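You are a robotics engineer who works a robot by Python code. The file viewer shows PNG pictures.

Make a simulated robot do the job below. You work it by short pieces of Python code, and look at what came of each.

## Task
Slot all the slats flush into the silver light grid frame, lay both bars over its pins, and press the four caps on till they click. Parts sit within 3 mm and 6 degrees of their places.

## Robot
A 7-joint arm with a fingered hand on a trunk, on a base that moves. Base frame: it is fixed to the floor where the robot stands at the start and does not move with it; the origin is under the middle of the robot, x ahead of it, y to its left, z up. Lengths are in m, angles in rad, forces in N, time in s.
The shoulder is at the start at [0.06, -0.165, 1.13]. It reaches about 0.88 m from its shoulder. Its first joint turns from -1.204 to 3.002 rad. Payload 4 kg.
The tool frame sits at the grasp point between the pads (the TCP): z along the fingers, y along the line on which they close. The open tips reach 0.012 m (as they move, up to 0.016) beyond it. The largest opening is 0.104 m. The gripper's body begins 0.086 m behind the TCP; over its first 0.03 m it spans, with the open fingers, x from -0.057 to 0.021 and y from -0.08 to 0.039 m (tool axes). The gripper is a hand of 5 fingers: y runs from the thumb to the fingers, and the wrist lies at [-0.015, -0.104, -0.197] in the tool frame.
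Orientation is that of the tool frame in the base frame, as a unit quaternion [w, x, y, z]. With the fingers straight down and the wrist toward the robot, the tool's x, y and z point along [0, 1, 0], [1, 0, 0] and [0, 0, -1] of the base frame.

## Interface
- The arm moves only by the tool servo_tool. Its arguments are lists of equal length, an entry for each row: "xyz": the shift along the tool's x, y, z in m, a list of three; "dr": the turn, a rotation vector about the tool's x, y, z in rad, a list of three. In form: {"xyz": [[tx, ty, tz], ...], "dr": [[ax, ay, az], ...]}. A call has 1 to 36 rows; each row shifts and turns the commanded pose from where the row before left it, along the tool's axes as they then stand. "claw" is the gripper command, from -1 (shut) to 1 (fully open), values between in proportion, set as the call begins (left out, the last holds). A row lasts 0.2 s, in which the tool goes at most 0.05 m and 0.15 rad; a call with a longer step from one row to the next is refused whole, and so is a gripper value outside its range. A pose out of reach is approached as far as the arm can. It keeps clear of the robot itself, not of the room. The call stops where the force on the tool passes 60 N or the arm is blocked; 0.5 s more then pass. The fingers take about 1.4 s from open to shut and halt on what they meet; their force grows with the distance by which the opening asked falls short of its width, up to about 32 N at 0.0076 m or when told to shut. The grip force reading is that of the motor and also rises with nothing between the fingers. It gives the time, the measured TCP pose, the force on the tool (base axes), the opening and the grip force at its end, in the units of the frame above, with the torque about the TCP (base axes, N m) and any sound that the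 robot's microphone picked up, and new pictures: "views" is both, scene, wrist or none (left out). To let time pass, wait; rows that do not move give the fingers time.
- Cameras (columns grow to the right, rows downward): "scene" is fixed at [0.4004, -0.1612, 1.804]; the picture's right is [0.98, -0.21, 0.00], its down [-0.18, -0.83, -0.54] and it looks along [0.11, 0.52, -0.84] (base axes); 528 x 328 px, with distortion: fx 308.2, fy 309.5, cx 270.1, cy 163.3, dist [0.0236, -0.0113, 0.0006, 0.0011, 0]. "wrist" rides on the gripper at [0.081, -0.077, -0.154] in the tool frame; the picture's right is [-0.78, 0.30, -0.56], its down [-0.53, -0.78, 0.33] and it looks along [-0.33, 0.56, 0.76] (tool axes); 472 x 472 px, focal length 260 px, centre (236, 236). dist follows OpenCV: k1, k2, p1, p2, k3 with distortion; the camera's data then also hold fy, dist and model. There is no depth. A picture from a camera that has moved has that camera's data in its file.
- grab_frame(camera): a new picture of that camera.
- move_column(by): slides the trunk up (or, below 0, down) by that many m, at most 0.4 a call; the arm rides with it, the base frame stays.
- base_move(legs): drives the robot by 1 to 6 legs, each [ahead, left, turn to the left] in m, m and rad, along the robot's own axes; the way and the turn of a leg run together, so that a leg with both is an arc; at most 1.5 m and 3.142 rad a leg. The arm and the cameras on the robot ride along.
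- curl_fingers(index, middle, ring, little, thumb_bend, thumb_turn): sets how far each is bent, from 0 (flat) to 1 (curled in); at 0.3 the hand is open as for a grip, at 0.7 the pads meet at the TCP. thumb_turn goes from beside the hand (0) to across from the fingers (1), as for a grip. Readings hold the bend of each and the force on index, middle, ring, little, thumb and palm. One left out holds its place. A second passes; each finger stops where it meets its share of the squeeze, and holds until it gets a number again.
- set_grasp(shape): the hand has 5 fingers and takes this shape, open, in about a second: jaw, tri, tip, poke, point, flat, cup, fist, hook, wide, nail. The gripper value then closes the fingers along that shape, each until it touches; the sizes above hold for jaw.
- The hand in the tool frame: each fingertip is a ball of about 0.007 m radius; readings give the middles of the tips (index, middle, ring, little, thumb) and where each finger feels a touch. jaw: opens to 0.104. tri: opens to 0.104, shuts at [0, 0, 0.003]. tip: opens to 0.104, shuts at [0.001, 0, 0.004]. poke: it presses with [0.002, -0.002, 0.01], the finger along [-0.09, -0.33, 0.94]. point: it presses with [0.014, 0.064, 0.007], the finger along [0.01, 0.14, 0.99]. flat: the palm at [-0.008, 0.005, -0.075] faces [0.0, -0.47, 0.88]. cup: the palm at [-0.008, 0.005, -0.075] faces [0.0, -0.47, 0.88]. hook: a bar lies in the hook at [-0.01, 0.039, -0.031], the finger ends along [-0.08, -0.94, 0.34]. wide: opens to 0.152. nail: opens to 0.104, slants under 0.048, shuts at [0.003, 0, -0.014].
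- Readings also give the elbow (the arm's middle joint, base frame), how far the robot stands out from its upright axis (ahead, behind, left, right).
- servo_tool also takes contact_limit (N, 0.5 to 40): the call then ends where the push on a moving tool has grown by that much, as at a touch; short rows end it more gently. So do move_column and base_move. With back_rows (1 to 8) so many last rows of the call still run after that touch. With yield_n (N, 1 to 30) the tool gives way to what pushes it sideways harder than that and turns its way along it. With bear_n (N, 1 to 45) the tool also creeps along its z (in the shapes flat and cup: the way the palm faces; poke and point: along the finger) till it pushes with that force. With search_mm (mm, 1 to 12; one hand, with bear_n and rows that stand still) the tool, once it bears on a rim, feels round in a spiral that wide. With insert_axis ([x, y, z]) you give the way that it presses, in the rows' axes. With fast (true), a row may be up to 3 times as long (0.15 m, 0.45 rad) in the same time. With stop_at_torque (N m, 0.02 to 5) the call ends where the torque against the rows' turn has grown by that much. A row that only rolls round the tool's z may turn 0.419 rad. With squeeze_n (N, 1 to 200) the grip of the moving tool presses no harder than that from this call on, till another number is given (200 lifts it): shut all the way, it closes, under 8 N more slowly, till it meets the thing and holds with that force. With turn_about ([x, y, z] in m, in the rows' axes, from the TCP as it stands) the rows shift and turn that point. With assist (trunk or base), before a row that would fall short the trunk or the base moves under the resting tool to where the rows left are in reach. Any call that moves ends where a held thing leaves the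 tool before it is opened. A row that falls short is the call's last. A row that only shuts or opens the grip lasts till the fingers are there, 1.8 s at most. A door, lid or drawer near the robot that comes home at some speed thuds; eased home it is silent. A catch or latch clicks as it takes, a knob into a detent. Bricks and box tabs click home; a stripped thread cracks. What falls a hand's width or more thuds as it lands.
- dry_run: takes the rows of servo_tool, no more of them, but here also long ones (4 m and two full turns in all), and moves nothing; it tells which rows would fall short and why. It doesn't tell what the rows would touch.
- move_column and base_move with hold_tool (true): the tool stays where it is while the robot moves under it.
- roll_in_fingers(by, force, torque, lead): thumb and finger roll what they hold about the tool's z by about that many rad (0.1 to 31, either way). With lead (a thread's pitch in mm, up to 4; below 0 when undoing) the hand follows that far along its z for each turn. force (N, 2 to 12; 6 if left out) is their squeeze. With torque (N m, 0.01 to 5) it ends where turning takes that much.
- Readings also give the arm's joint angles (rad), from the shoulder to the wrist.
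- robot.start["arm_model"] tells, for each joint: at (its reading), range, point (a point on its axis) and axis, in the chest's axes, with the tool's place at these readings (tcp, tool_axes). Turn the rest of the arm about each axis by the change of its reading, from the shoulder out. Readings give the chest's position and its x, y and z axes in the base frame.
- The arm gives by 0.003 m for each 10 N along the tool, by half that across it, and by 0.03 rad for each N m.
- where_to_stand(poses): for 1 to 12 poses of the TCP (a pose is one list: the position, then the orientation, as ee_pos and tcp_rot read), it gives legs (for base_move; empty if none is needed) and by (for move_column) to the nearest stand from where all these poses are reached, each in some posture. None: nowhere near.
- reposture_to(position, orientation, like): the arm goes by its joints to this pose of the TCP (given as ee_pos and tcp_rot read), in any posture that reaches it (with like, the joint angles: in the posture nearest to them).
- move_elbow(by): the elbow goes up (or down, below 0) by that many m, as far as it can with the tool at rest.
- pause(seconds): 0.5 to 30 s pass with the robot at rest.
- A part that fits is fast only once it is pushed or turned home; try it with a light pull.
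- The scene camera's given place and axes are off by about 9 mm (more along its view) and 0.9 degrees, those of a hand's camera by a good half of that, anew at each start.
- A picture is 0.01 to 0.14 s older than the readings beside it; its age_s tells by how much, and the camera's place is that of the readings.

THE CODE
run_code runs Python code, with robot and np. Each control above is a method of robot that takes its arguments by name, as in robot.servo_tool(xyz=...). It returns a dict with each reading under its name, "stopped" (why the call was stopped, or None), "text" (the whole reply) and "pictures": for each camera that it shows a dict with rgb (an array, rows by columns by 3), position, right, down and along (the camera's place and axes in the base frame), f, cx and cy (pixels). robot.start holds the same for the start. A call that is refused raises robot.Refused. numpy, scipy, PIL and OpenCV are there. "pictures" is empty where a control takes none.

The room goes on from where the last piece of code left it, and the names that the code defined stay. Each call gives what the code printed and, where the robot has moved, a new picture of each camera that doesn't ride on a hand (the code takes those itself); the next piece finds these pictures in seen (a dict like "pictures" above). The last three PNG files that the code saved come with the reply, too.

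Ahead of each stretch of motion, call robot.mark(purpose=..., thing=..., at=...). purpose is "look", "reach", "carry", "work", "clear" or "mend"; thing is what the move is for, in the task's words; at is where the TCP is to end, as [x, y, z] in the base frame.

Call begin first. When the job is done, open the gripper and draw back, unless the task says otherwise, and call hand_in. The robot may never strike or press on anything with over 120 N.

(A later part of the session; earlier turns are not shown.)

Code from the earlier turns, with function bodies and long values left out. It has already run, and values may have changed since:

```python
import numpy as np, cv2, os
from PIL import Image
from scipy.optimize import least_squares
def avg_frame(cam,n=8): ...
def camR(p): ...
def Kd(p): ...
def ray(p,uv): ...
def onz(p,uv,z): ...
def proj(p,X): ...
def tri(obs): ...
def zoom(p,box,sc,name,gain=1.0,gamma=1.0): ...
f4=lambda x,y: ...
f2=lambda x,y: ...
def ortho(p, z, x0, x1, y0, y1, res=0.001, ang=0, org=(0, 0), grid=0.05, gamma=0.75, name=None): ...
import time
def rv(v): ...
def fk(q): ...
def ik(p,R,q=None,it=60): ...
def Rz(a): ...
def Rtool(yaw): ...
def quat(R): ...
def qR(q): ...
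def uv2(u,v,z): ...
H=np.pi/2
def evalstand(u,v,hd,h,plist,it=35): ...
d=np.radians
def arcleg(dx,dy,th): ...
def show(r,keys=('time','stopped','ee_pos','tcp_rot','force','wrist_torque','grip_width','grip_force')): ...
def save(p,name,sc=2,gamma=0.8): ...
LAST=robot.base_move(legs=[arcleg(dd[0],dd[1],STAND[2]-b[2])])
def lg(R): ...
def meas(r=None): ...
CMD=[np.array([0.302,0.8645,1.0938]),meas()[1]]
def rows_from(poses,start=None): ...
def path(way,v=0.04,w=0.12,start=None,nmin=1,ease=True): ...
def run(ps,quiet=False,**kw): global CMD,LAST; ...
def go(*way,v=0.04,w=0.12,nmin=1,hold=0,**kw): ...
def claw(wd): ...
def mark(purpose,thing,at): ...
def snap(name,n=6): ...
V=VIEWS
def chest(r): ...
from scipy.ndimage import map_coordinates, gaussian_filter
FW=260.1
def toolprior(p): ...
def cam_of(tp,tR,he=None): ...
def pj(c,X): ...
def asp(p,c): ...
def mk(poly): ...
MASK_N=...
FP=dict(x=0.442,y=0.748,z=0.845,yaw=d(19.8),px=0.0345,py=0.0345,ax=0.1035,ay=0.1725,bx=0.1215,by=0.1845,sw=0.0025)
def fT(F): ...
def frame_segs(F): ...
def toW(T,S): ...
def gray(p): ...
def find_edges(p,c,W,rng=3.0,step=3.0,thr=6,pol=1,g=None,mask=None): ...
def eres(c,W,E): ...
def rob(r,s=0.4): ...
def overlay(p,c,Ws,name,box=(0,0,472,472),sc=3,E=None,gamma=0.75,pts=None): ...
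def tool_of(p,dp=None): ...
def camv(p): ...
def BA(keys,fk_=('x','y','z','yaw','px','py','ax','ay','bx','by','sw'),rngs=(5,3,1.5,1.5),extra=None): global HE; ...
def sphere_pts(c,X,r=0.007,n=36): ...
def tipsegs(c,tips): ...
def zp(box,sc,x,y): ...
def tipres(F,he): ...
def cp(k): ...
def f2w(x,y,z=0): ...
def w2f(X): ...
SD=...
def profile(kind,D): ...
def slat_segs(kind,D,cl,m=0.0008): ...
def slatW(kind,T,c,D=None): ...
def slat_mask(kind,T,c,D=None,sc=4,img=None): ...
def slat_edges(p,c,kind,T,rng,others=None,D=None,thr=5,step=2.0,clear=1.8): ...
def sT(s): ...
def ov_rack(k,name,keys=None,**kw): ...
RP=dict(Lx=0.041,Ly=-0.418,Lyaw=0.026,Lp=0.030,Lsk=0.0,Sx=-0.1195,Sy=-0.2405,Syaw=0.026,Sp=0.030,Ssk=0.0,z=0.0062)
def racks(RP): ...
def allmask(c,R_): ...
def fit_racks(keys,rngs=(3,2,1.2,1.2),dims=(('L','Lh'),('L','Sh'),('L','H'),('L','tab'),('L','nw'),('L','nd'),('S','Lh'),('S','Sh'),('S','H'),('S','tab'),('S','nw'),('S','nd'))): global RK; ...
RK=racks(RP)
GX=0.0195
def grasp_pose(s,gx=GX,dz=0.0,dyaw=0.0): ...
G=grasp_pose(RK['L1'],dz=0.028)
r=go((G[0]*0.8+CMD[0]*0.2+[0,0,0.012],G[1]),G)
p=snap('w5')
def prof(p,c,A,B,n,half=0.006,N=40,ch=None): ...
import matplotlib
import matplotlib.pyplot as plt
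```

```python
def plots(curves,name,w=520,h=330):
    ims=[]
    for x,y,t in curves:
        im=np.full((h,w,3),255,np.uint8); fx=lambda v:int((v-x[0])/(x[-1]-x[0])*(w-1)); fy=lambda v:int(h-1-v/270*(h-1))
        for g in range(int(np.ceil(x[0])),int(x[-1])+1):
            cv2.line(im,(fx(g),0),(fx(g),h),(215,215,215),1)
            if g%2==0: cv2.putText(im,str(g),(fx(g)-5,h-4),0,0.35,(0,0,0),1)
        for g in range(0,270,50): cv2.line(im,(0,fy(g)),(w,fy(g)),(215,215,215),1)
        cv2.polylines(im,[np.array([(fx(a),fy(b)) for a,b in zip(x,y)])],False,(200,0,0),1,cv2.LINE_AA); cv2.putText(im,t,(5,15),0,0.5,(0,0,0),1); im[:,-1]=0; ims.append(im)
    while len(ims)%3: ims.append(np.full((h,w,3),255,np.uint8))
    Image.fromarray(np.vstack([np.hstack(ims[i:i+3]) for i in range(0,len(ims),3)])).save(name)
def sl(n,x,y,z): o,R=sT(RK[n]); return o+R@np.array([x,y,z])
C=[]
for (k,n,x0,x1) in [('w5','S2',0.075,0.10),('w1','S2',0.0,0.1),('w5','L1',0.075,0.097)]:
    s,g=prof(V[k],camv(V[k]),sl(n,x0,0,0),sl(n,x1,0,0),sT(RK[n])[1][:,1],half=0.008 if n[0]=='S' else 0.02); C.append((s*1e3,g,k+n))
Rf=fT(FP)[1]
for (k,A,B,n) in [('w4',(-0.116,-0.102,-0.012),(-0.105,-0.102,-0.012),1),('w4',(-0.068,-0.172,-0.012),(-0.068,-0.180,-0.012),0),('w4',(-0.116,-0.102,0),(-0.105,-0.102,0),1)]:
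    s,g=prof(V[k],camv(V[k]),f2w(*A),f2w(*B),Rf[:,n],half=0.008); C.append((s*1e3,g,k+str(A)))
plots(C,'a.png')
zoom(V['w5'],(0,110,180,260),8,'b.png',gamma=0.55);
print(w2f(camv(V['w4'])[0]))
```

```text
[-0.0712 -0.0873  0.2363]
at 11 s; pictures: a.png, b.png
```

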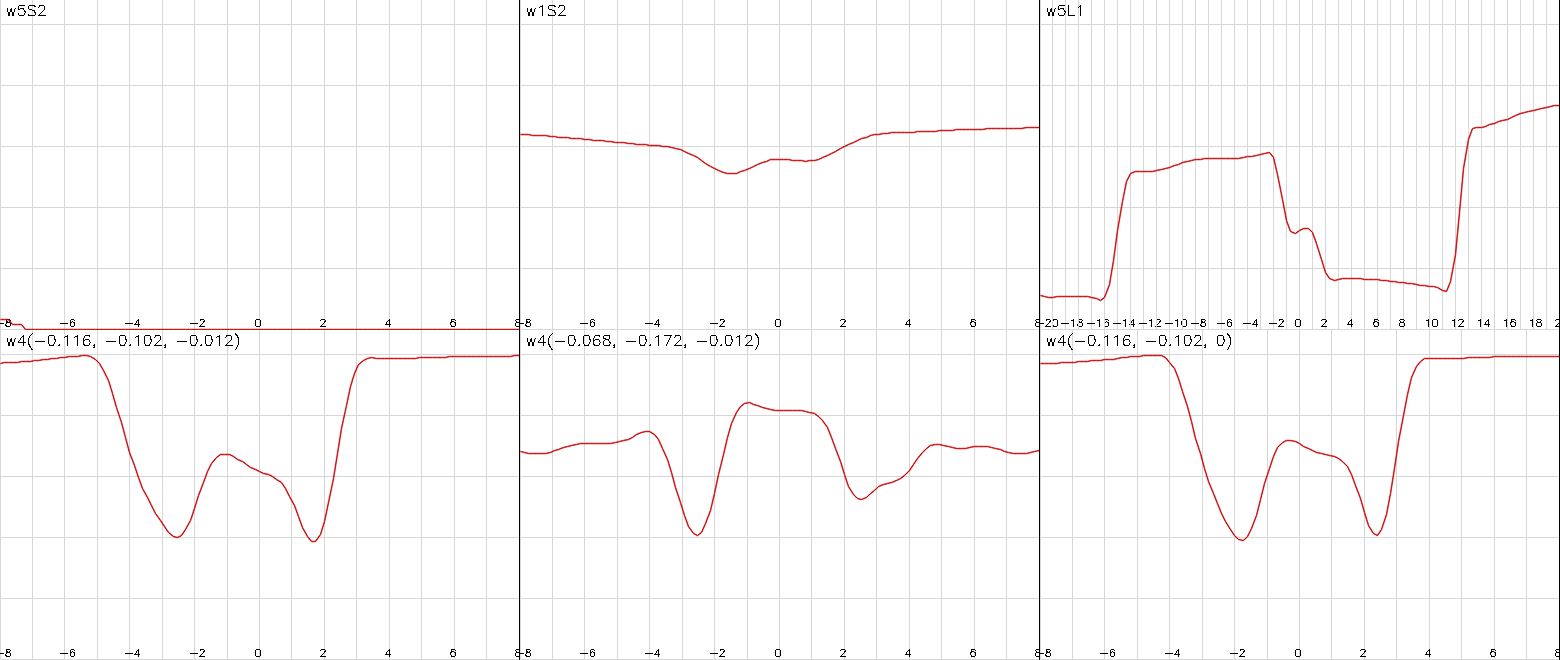

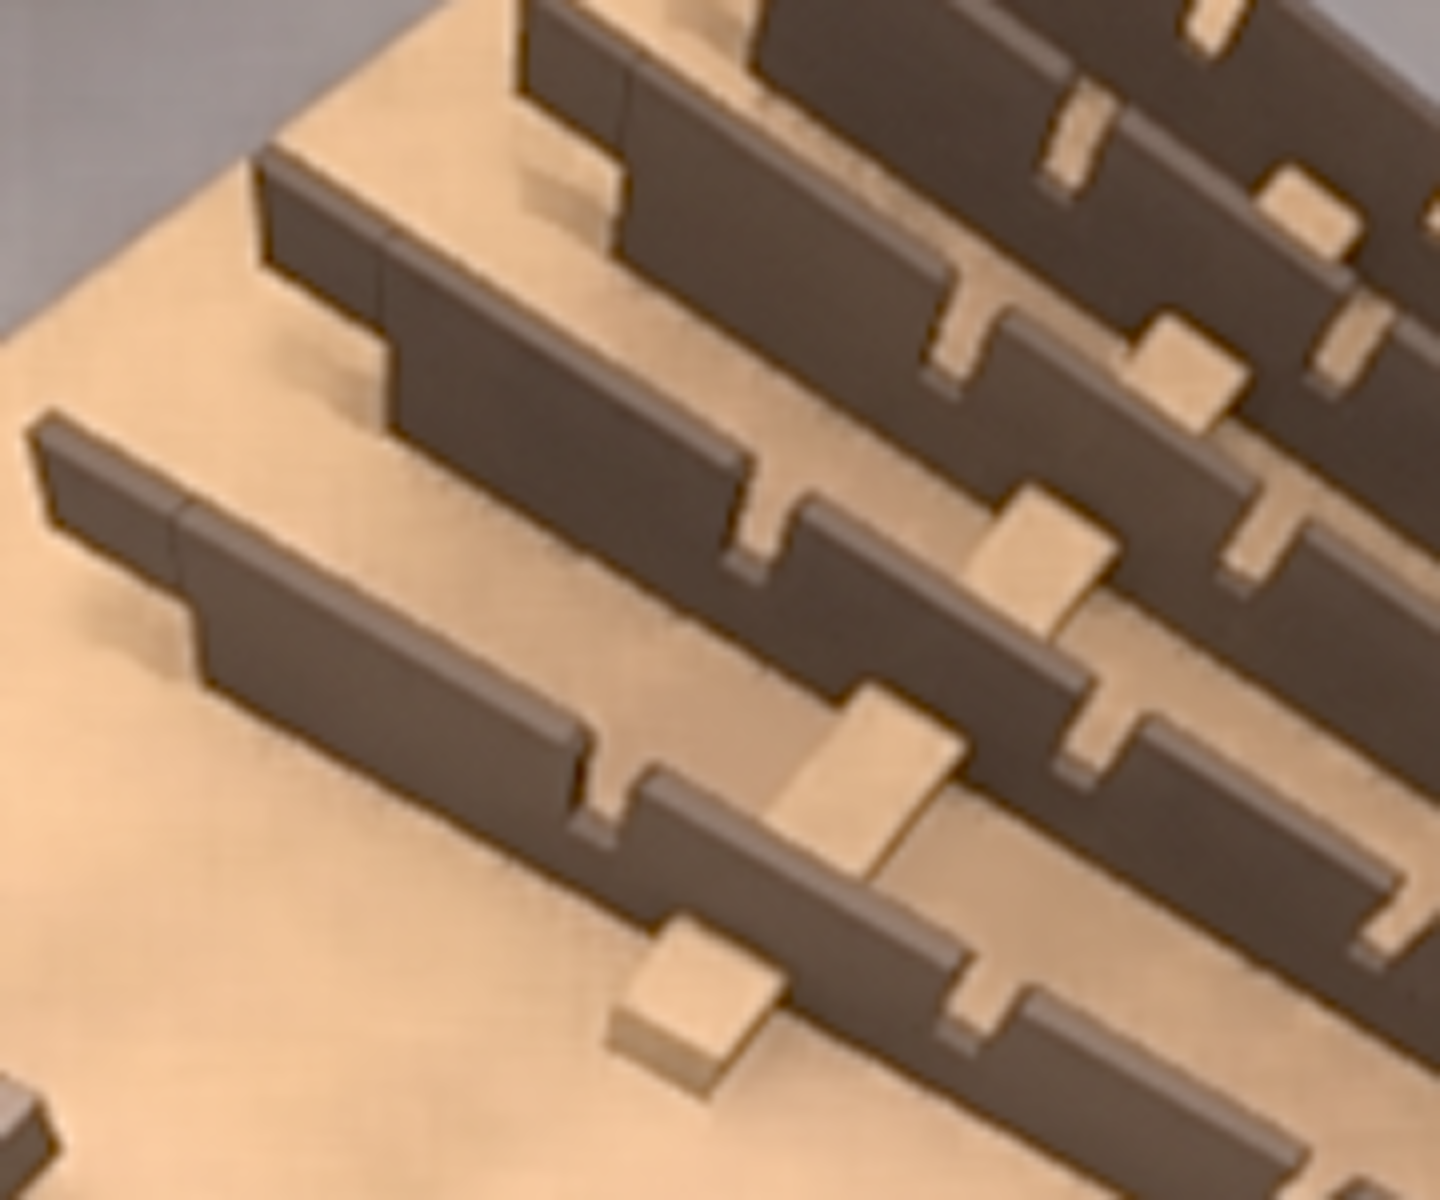

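```python
from scipy.special import ndtr
def top_edges(p,c,W,idx,ynear,rng,step=3.0,lo=8,hi=110,mask=None,sig=0.55):
    """three-level fit (side, top face, background) for up-facing faces; returns far-edge points"""
    rgb=p['rgb']; mask=p['mask'] if mask is None else mask; out=[]; dl=np.arange(-rng,rng+.01,0.1)
    for i in idx:
        a,b,n=W[i]
        if min((a-c[0])@c[1][:,2],(b-c[0])@c[1][:,2])<0.03: continue
        A,B,N=pj(c,[a,b,(a+b)/2+n*0.001]); L=np.linalg.norm(B-A)
        if L<2.5 or L>1500: continue
        tv=(B-A)/L; nv=np.array([-tv[1],tv[0]])
        if (N-A)@nv<0: nv=-nv
        k=max(1,int(L/step)); ts=(np.arange(k)+.5)/k; X=a+ts[:,None]*(b-a); Q=pj(c,X); Qn=pj(c,X+ynear)
        for t,q,qn in zip(ts,Q,Qn):
            w=(q-qn)@nv
            if q.min()<rng+8 or q.max()>463-rng or mask[int(q[1]),int(q[0])] or w<0.8: continue
            s=np.arange(-w-rng-1.5,rng+1.6,0.33); pts=q+s[:,None,None]*nv+np.array([-1,0,1])[None,:,None]*tv
            I=np.stack([map_coordinates(rgb[...,ch],[pts[...,1],pts[...,0]],order=1).mean(1) for ch in range(3)],1)
            a_=ndtr((dl[:,None]-w-s)/sig); c_=ndtr((s-dl[:,None])/sig); Bm=np.stack([a_,1-a_-c_,c_],2)
            co=np.linalg.solve(Bm.transpose(0,2,1)@Bm+1e-6*np.eye(3),Bm.transpose(0,2,1)@I)
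            e=((Bm@co-I)**2).mean((1,2)); lv=co@np.array([0.6,0.35,0.05]); df=lv[:,1]-lv[:,0]
            e=e+0.3*(np.clip(lo-df,0,None)+np.clip(df-hi,0,None))**2
            j=e.argmin()
            if j==0 or j==len(dl)-1 or lv[j,2]-lv[j,0]<20 or np.sqrt(e[j])>0.16*(lv[j].max()-lv[j,0]): continue
            o=dl[j]+0.1*0.5*(e[j-1]-e[j+1])/max(e[j-1]-2*e[j]+e[j+1],1e-9)
            out.append((i,t,*(q+o*nv)))
    return np.array(out).reshape(-1,4)
TOPB={'L':(5,60),'S':(10,110)}
def slat_edges(p,c,kind,T,rng,others=None,D=None,thr=5,step=2.0,clear=1.8,topb=None):
    D=D or SD[kind]; cl=(c[0]-T[0])@T[1]; S=slat_segs(kind,D,cl); W=toW(T,S)
    E=find_edges(p,c,W,rng,step=step,thr=thr,pol=-1)
    up=np.where(S[:,2,2]>0.5)[0]; E=E[~np.isin(E[:,0].astype(int),up)]
    lo,hi=topb or TOPB[kind]
    E=np.r_[E,top_edges(p,c,W,up,T[1][:,1]*np.sign(cl[1])*D['t'],rng,lo=lo,hi=hi)]
    if len(E)==0: return E
    M=slat_mask(kind,T,c,D,img=None if others is None else others.copy()); i=E[:,0].astype(int)
    X=W[i,0]+E[:,1:2]*(W[i,1]-W[i,0]); q=pj(c,X); t=pj(c,W[i,1])-pj(c,W[i,0]); t/=np.linalg.norm(t,axis=1,keepdims=True)
    nv=np.c_[-t[:,1],t[:,0]]; nv*=np.sign(((pj(c,X+0.001*W[i,2])-q)*nv).sum(1))[:,None]
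    ok=np.ones(len(E),bool)
    for o in(0.7,clear):
        u=np.round((q+o*nv+.5)*4-.5).astype(int).clip(0,472*4-1); ok&=M[u[:,1],u[:,0]]==0
    return E[ok]
for n,dx in zip(('L1','L2','L3','L4','L5'),(2.5,5,1,4,1)): RK[n][:3]+=Rz(RK[n][3])@np.array([dx*1e-3,0,0])
for a in SD: SD[a].update(H=0.028,tab=0.012,nd=0.0148,nw=0.0023)
SD['L']['Lh']=0.181; SD['S']['Lh']=0.113
def fit_rack2(keys,free,rngs=(2.5,1.5,1.2),names=None):
    names=names or list(RK); dims=[(a,b) for a in 'LS' for b in('Lh','Sh','H','tab','nw','nd')]
    for rng in rngs:
        Es={}
        for k in keys:
            c=camv(V[k]); M=allmask(c,{n:RK[n] for n in names})
            for n in names:
                if abs((c[0]-RK[n][:3])@sT(RK[n])[1][:,1])>0.02: Es[k,n]=slat_edges(V[k],c,n[0],sT(RK[n]),rng,others=M)
        N=len(names); x0=np.r_[np.concatenate([RK[n][[0,1,3,5]] for n in names]),RK[names[0]][2],[SD[a][b] for a,b in dims],SD['L']['t'],np.concatenate([V[k]['dp'] for k in free])]
        def un(x):
            R_={n:np.r_[x[4*j:4*j+2],x[4*N],x[4*j+2],0,x[4*j+3]] for j,n in enumerate(names)}; D={a:dict(SD[a]) for a in SD}
            for (a,b),v in zip(dims,x[4*N+1:]): D[a][b]=v
            D['L']['t']=D['S']['t']=x[4*N+13]
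            dps={k:x[4*N+14+6*j:4*N+20+6*j] for j,k in enumerate(free)}; return R_,D,dps
        def f(x):
            R_,D,dps=un(x); cs={k:cam_of(*tool_of(V[k],dps.get(k))) for k in keys}
            r=[rob(eres(cs[k],slatW(n[0],sT(R_[n]),cs[k],D[n[0]]),E),rng/4)/0.6 for (k,n),E in Es.items() if len(E)]
            r+=[(x-x0)/0.01,x[3:4*N:4]/0.02]+[np.r_[dp[:3]/0.0005,dp[3:]/0.0014] for dp in dps.values()]
            return np.concatenate(r)
        s=least_squares(f,x0,x_scale=1e-3,max_nfev=8); R_,D,dps=un(s.x); RK.update(R_); SD.update(D)
        for k in dps: V[k]['dp']=dps[k]
    for n in names: print(n,w2f(RK[n][:3])*1e3,'yaw %.1f roll %.1f'%(((RK[n][3]-FP['yaw']+0.5)%H-0.5)*1e3,RK[n][5]*1e3))
    print({a:{k:round(float(v)*1e3,2) for k,v in SD[a].items()} for a in SD}); print('mad',np.median(abs(s.fun))*0.6,{k:v*1e3 for k,v in dps.items()})
    return Es
t0=time.time(); Es=fit_rack2(['w1','w3','w4','w5'],['w5']); print(time.time()-t0)
ov_rack('w5','a.png',E=np.concatenate([E for (k,n),E in Es.items() if k=='w5']),box=(0,50,380,472),sc=4); ov_rack('w4','b.png',box=(180,310,420,472),sc=6,E=np.concatenate([E for (k,n),E in Es.items() if k=='w4']))
```

```text
L1 [  38.1887 -417.1916    8.1062] yaw 16.9 roll -3.8
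L2 [  68.3795 -411.7459    8.1062] yaw 17.2 roll -6.5
L3 [  98.6174 -413.2093    8.1062] yaw 17.3 roll -10.5
L4 [ 128.6556 -408.3248    8.1062] yaw 17.4 roll -14.7
L5 [ 158.7193 -409.0831    8.1062] yaw 17.1 roll -17.5
S1 [-119.6813 -240.5858    8.1062] yaw 19.5 roll -12.8
S2 [-119.1635 -269.771     8.1062] yaw 19.7 roll -12.8
S3 [-118.7683 -298.5599    8.1062] yaw 17.8 roll 6.2
S4 [-118.3021 -327.6716    8.1062] yaw 17.6 roll -8.4
S5 [-117.8133 -356.7059    8.1062] yaw 17.3 roll -6.2
S6 [-117.3413 -385.6839    8.1062] yaw 17.3 roll -8.3
S7 [-116.8656 -414.767     8.1062] yaw 17.7 roll -6.7
S8 [-116.2863 -444.059     8.1062] yaw 17.8 roll 4.8
S9 [-115.7119 -473.1482    8.1062] yaw 17.6 roll 7.4
{'L': {'Lh': 179.99, 'Sh': 169.45, 'H': 30.2, 'tab': 14.79, 'nw': 2.25, 'nd': 15.81, 't': 2.65, 'p': 34.05}, 'S': {'Lh': 112.05, 'Sh': 101.44, 'H': 30.08, 'tab': 14.69, 'nw': 2.2, 'nd': 16.1, 't': 2.65, 'p': 34.05}}
mad 0.06485966894378412 {'w5': array([ 0.3239, -0.2591, -0.5532, -0.3954, -1.3129, -0.5891])}
16.679083347320557
at 11 s; pictures: a.png, b.png
```

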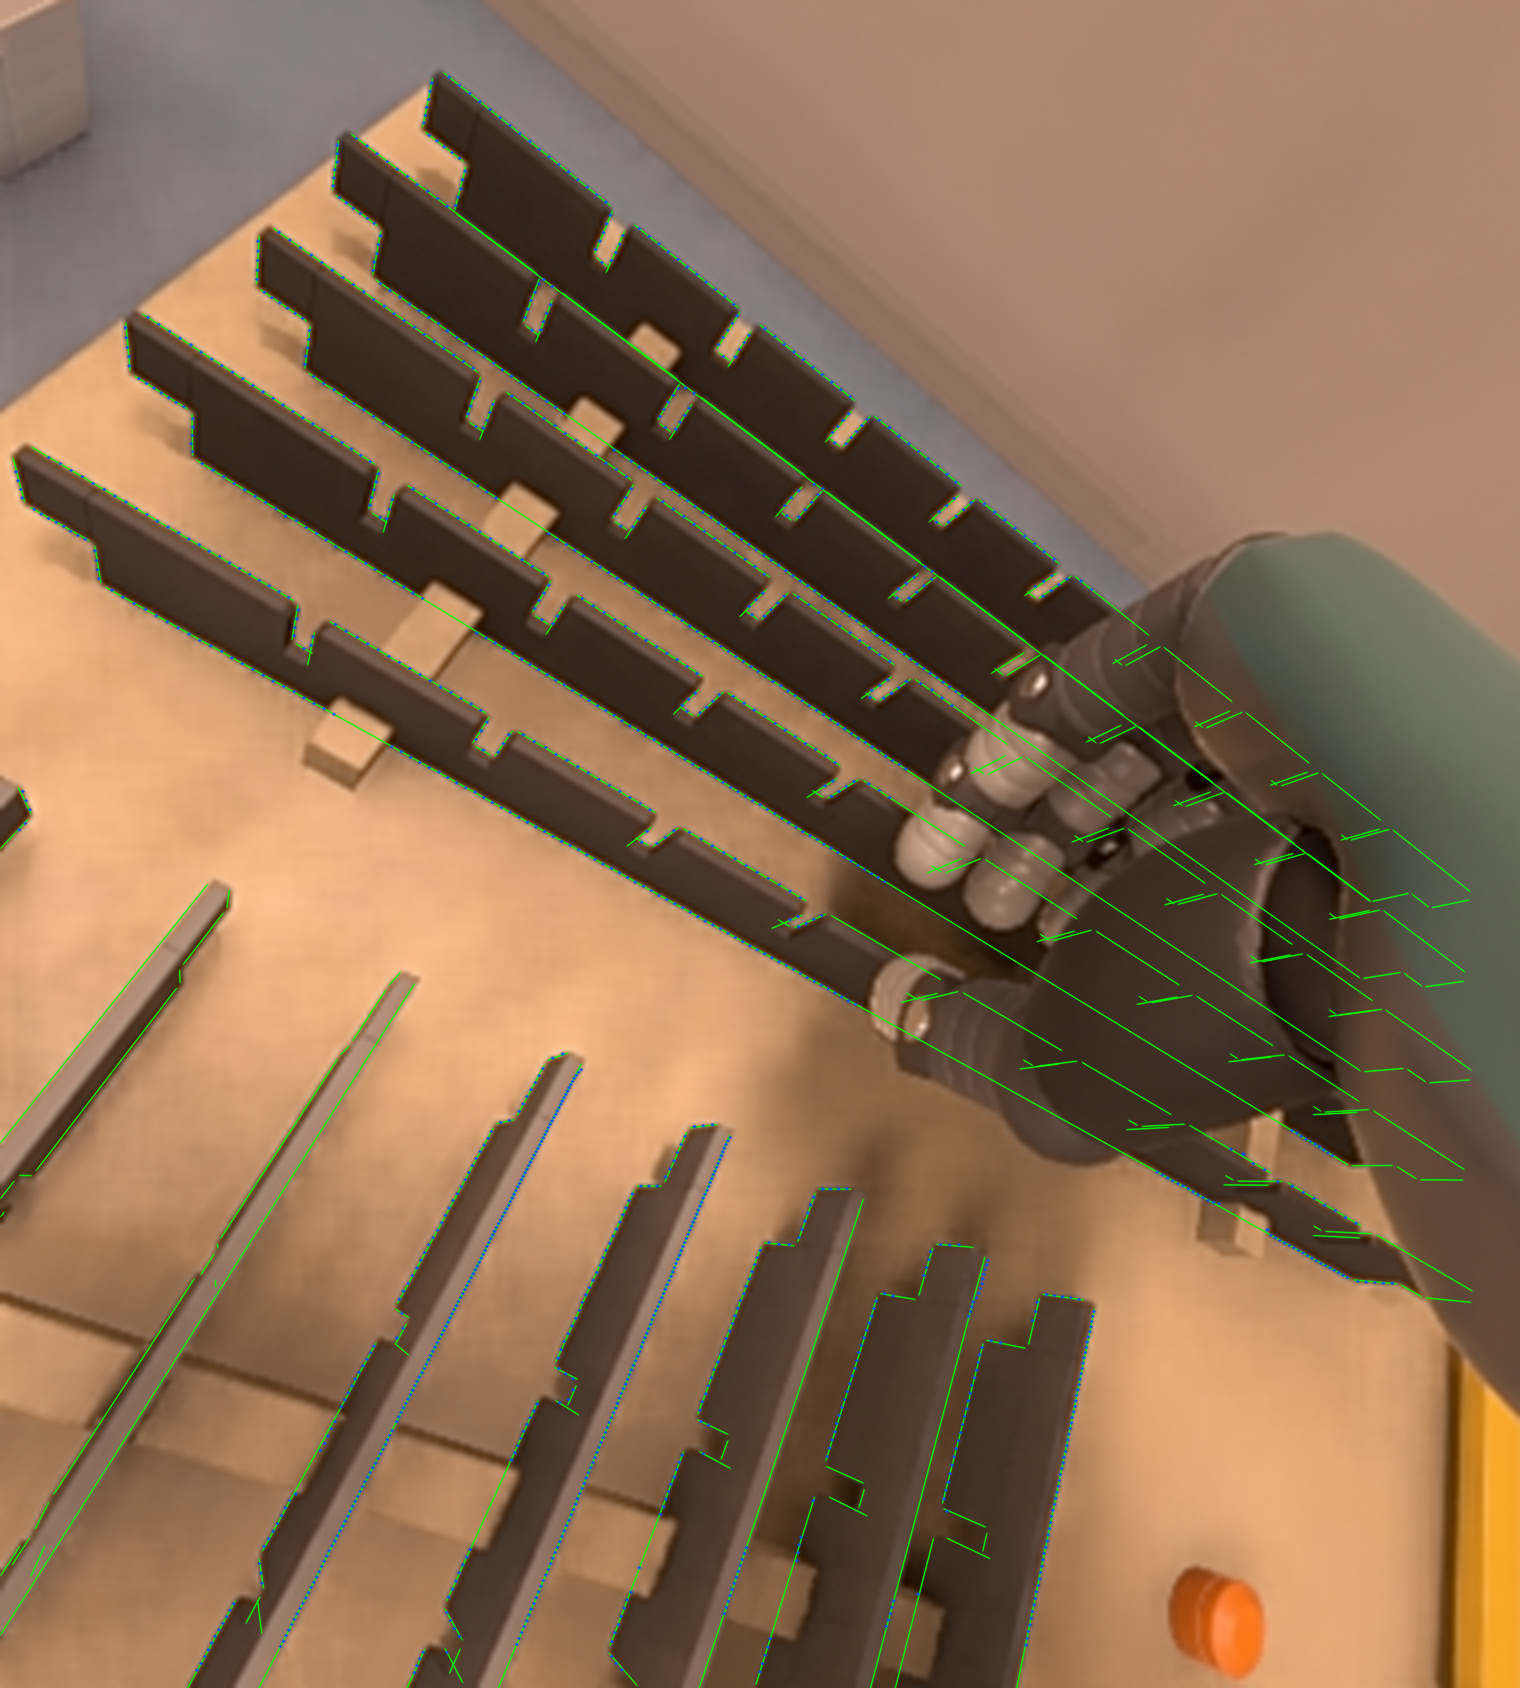

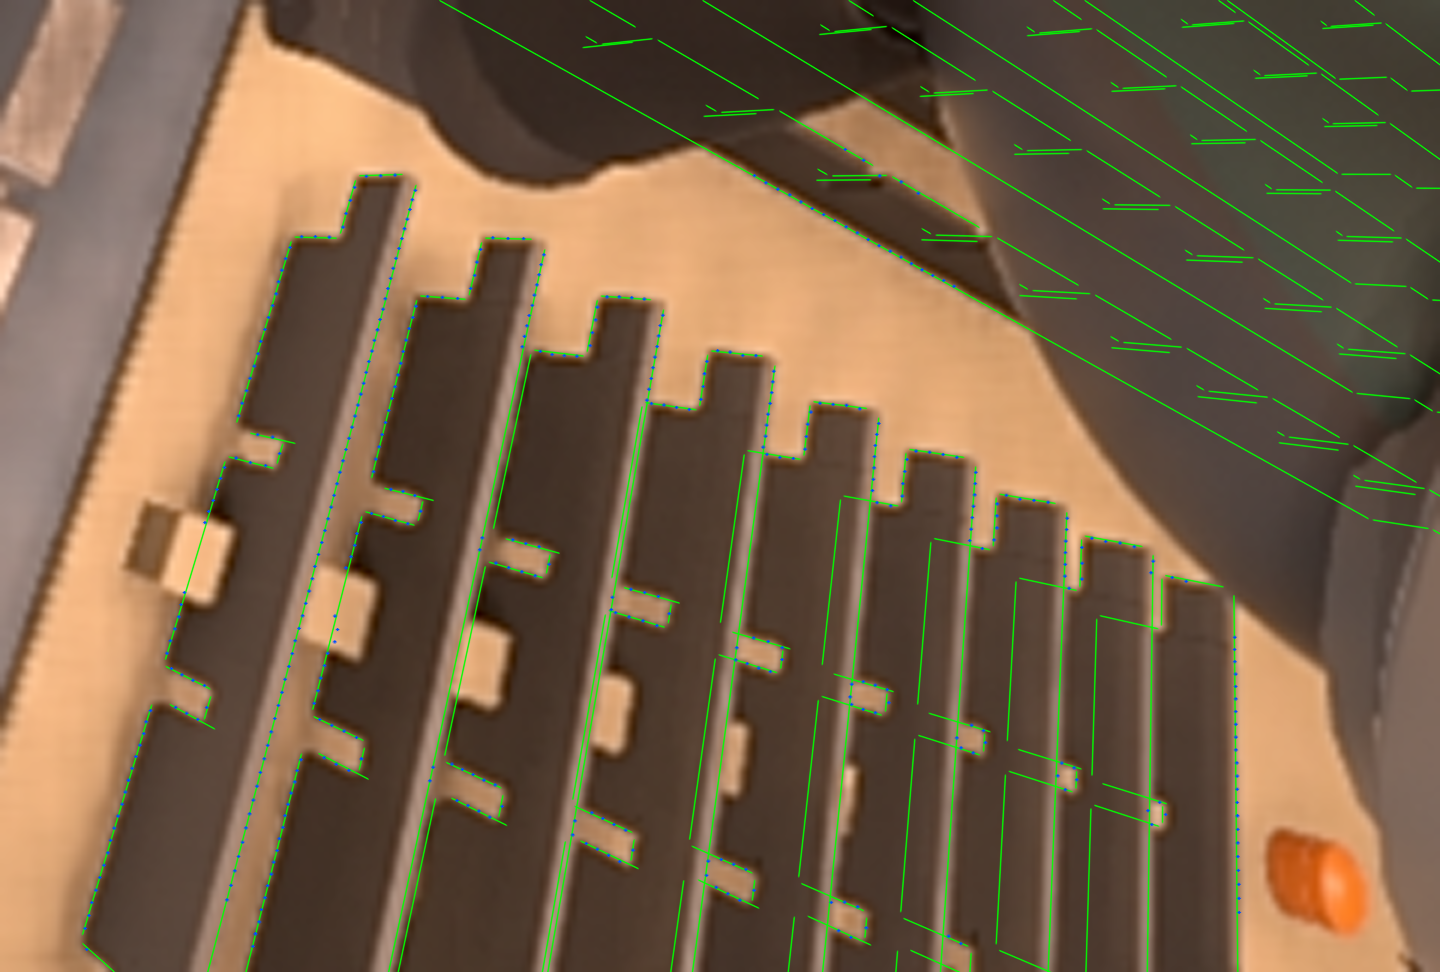

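```python
PIN=np.array([0,-0.0003,0.0035]); TILT=d(-2.5); GYAW=0.0
def grasp_pose(s,gx=GX,depth=0.008,dz=0.0):
    o,R=sT(np.r_[s[:4],0,0]); Rt=Rtool(s[3]-H+GYAW)@rv([TILT,0,0])
    return o+R@np.array([gx,0,-depth])+[0,0,dz]-Rt@PIN,Rt
BIAS=[np.zeros(3),np.zeros(3)]
def setbias(p):
    tp,tR=tool_of(p); BIAS[0]=tp-p['cmd'][0]; BIAS[1]=lg(tR@p['cmd'][1].T); print('bias mm',BIAS[0]*1e3,'mrad',BIAS[1]*1e3)
def cm(T): return T[0]-BIAS[0],rv(-BIAS[1])@T[1]
for k in('w3','w4','w5'): setbias(V[k])
def S(name,mask=None,n=6):
    p=snap(name,n); p['mask']=MASK_N if mask is None else mask; p['prior']=toolprior(p); p['dp']=np.zeros(6); return p
G=grasp_pose(RK['L1'])
mark('reach','first long slat',G[0])
r=go(cm(grasp_pose(RK['L1'],dz=0.016)),cm(G),v=0.015,contact_limit=6)
p=S('g1a')
```

```text
bias mm [-1.3583  0.0419 -1.9861] mrad [ 3.4161  2.0101 -0.8199]
bias mm [-2.3381  0.8359 -0.3356] mrad [-2.6705  8.0523 -0.4548]
bias mm [-1.3276  1.2233  0.415 ] mrad [-3.4055 -1.2913  0.4267]
t 13.3 stop stopped in row 4: the force on the tool changed by as much as was asked; the commanded pose now lies on the row's line, as far along as the tool got ee [0.6052 0.3803 0.8612] err mm [-1.3  1.   7.7] rot mrad [ 3. -2. -1.] F [0.2, 0.1, 2.5] T [0.02, -0.11, -0.01] w 0.0142 gf 0.1
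at 13 s; pictures: scene
```

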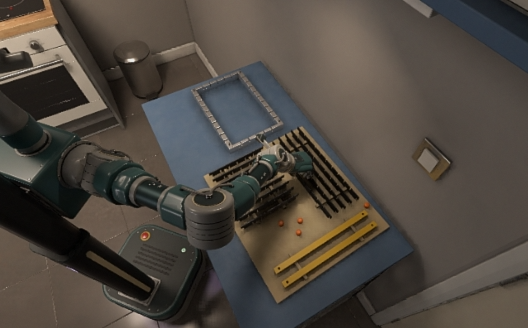

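```python
def fit_slat(p,kind,T0,c=None,rngs=(2.5,1.5,1.0),sd=(0.003,0.003,0.003,0.05,0.02,0.02),others=None,topb=None,Tp=None):
    """pose of a slat (in the axes that c is given in); sd: prior about Tp: x,y,z,roll,pitch,yaw in slat axes"""
    c=c or camv(p); Tp=Tp or T0; x=np.r_[(T0[0]-Tp[0])@Tp[1],lg(Tp[1].T@T0[1])]; mkT=lambda x:(Tp[0]+Tp[1]@x[:3],Tp[1]@rv(x[3:]))
    for rng in rngs:
        E=slat_edges(p,c,kind,mkT(x),rng,others=others,topb=topb)
        f=lambda x:np.r_[rob(eres(c,slatW(kind,mkT(x),c),E),rng/4)/0.4,x/np.array(sd)]
        s=least_squares(f,x,x_scale=1e-3,max_nfev=30); x=s.x
    e=eres(c,slatW(kind,mkT(x),c),E); sdv=np.sqrt(np.diag(np.linalg.inv(s.jac.T@s.jac)))
    return mkT(x),E,dict(n=len(E),mad=round(float(np.median(abs(e))),3),d=np.round(x*1e3,2),sd=np.round(sdv*1e3,2))
def inv(T): return -T[0]@T[1],T[1].T
def mul(A,B): return A[0]+A[1]@B[0],A[1]@B[1]
CT=cam_of(np.zeros(3),np.eye(3))
RS0=np.array([[1,0,0],[0,-1,0],[0,0,-1.]])
def desc(T): return 'pos %s rot(roll,pitch,yaw) %s'%(np.round(T[0]*1e3,2),np.round(lg(RS0.T@T[1])*1e3,1))
p=V['g1a']; T0=mul(inv(tool_of(p)),sT(RK['L1']))
oth=allmask(camv(p),{n:RK[n] for n in RK if n!='L1'})
T,E,info=fit_slat(p,'L',T0,c=CT,others=oth); print(desc(T0));print(desc(T),info); print(desc(mul(inv(G),sT(RK['L1']))))
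overlay(p,CT,[slatW('L',T,CT)],'a.png',E=E,box=(0,100,380,400),sc=4); print(LAST['fingertips'],LAST['finger forces'])
```

```text
pos [-18.82   0.35   2.97] rot(roll,pitch,yaw) [43.4  4.8  1.3]
pos [-19.07   0.76   3.26] rot(roll,pitch,yaw) [46.5  2.1  1.1] {'n': 221, 'mad': 0.054, 'd': array([-0.25, -0.42, -0.27,  3.12, -2.76, -0.1 ]), 'sd': array([0.08, 0.26, 0.52, 2.01, 3.4 , 1.64])}
pos [-19.5    0.05  -4.49] rot(roll,pitch,yaw) [39.8  0.  -0. ]
[[0.0057, 0.0143, 0.0037], [-0.0104, 0.0134, 0.0048], [-0.0267, 0.0147, 0.0005], [-0.0429, 0.017, -0.0128], [0.0006, -0.0149, 0.003]] [0.0, 2.1, 0.0, 0.1, 0.1, 0.1]
at 13 s; pictures: a.png
```

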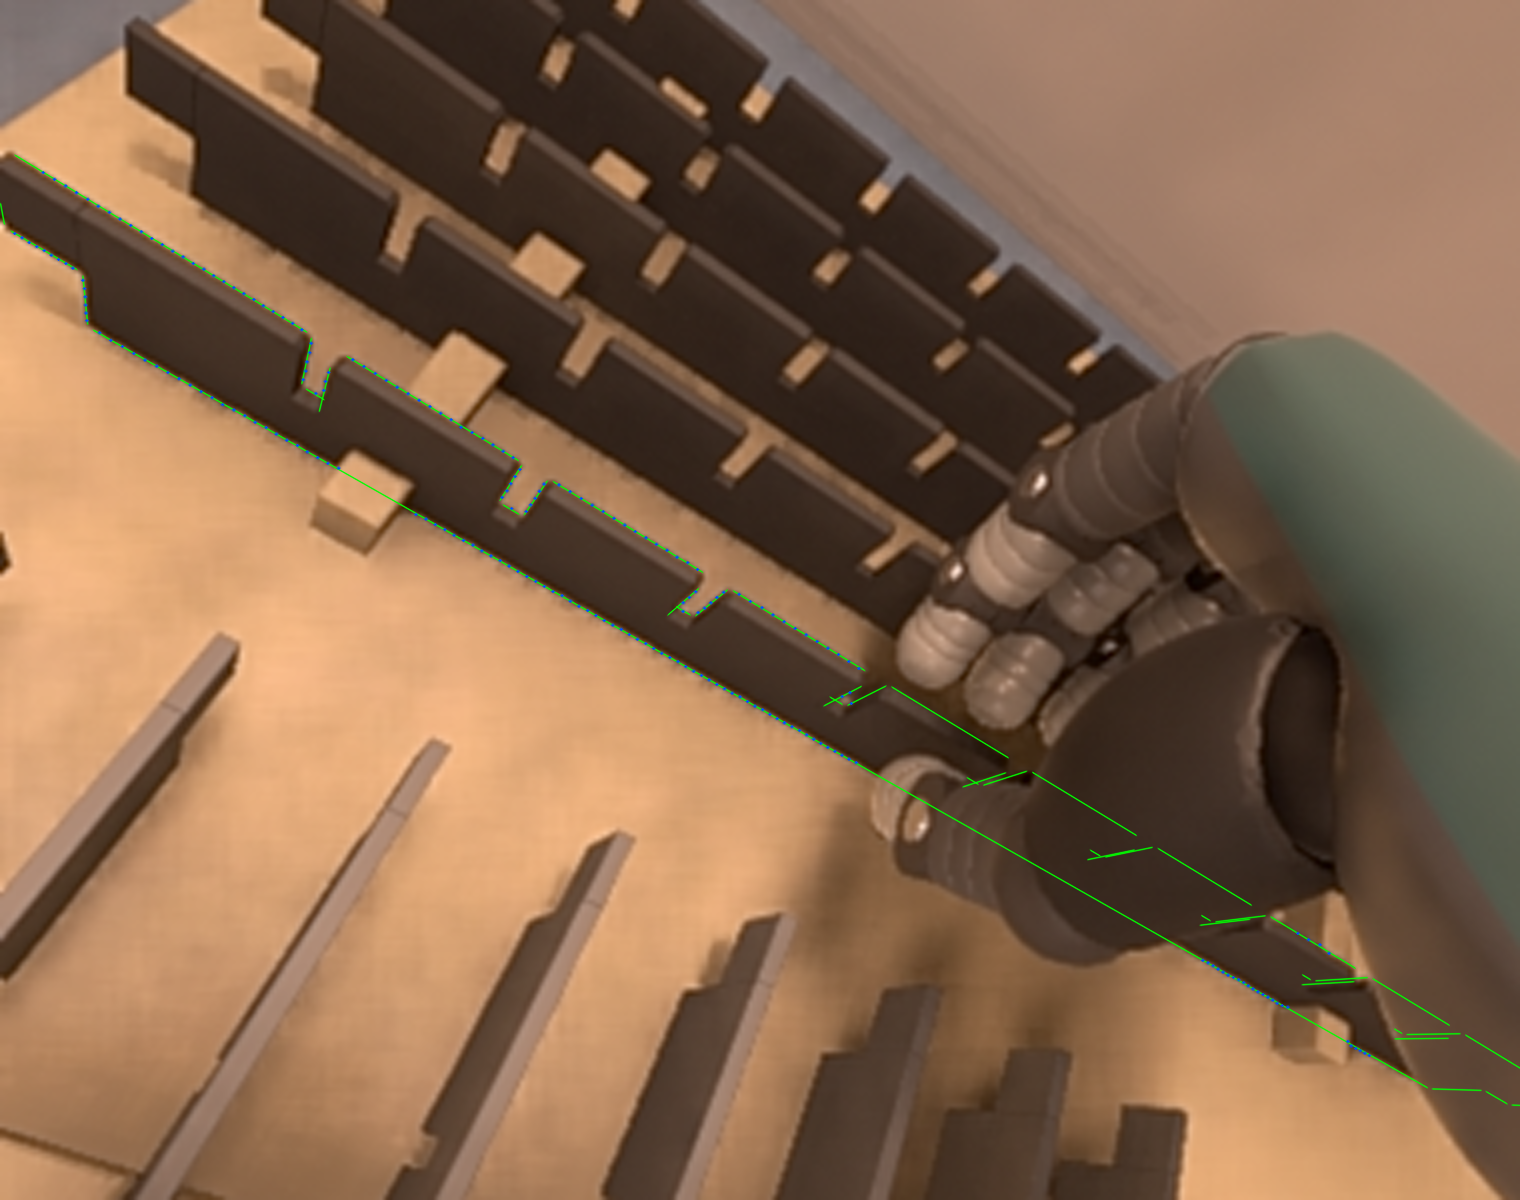

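```python
print(LAST['text'])
def rayc(c,uv):
    v=np.r_[(np.array(uv,float)-236)/FW,1]; v=c[1]@v; return v/np.linalg.norm(v)
def hit(c,uv,n,dd):
    v=rayc(c,uv); n=np.array(n,float); return c[0]+v*(dd-c[0]@n)/(v@n)
b3=(200,180)
for nm,uv,x in [('idx DIP',zp(b3,6,228,380),0.0135),('idx PIP',zp(b3,6,350,243),0.0145),('thumb IP',zp(b3,6,178,745),0.009),('open idx DIP',zp((230,190),12,250,270),0.0135),('open idx PIP',zp((230,190),12,440,190),0.0145),('open thumb IP',zp((180,330),12,405,240),0.009)]:
    print(nm,hit(CT,uv,[1,0,0],x)*1e3)
# table's back edge and the wall
for k,uvs in [('w4',[f2(100,0),f2(560,395)]),('w1',[f2(0,40),f2(520,558)]),('w5',[(193/3,0),(870/3,590/3)])]:
    print(k,[np.round(w2f(hit(camv(V[k]),uv,[0,0,1],FP['z']-0.030))*1e3,1) for uv in uvs])
zoom(V['w5'],(50,0,330,220),5,'a.png',gamma=1.0);
zoom(V['w3'],(150,90,300,220),8,'b.png',gamma=1.0);
sc=avg_frame('scene',8); zoom(sc,(240,120,340,200),12,'c.png',gamma=0.6);
```

```text
time: 13.3
ee_pos: [0.6052, 0.3803, 0.8612]
tcp_rot: [0.011, 0.569, 0.822, 0.021]
force: [0.2, 0.1, 2.5]
wrist_torque: [0.02, -0.11, -0.01]
grip_width: 0.0142
grip_force: 0.1
shape: jaw
bend: [0.65, 0.64, 0.64, 0.64, 0.64, 1.0]
finger forces: [0.0, 2.1, 0.0, 0.1, 0.1, 0.1]
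fingertips: [[0.0057, 0.0143, 0.0037], [-0.0104, 0.0134, 0.0048], [-0.0267, 0.0147, 0.0005], [-0.0429, 0.017, -0.0128], [0.0006, -0.0149, 0.003]]
touch: [-, [-0.0095, 0.0292, 0.0022], -, -, -]
joint angles: [0.593, 1.934, -1.121, 1.843, 1.005, -0.56, 1.166]
elbow: [0.3267, 0.1096, 1.2196]
joints allow a turn about the tool's z of: [2.443, -0.175]
trunk travel left (down, up): [-0.623, 0.287]
robot x, y, heading: [-0.0973, 0.3526, 1.037]
stands out: [0.424, 0.24, 0.24, 0.656]
chest position: [-0.0942, 0.35, 1.1276]
chest axes: [[0.5109, 0.8596, -0.0005], [-0.8596, 0.5109, 0.0041], [0.0038, -0.0016, 1.0]]
stopped in row 4: the force on the tool changed by as much as was asked; the commanded pose now lies on the row's line, as far along as the tool got
idx DIP [13.5    22.7261 -7.6285]
idx PIP [ 14.5     34.1158 -28.5238]
thumb IP [  9.     -24.9716 -17.6009]
open idx DIP [13.5    52.542  -9.9723]
open idx PIP [ 14.5     45.6461 -33.3095]
open thumb IP [  9.     -52.5275 -17.1366]
w4 [array([241.5, 128.3, -30. ]), array([ 226.1, -247.9,  -30. ])]
w1 [array([243. , 137.9, -30. ]), array([ 200.2, -501.1,  -30. ])]
w5 [array([ 232.7, -140.3,  -30. ]), array([ 225.6, -465.6,  -30. ])]
at 13 s; pictures: a.png, b.png, c.png
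```

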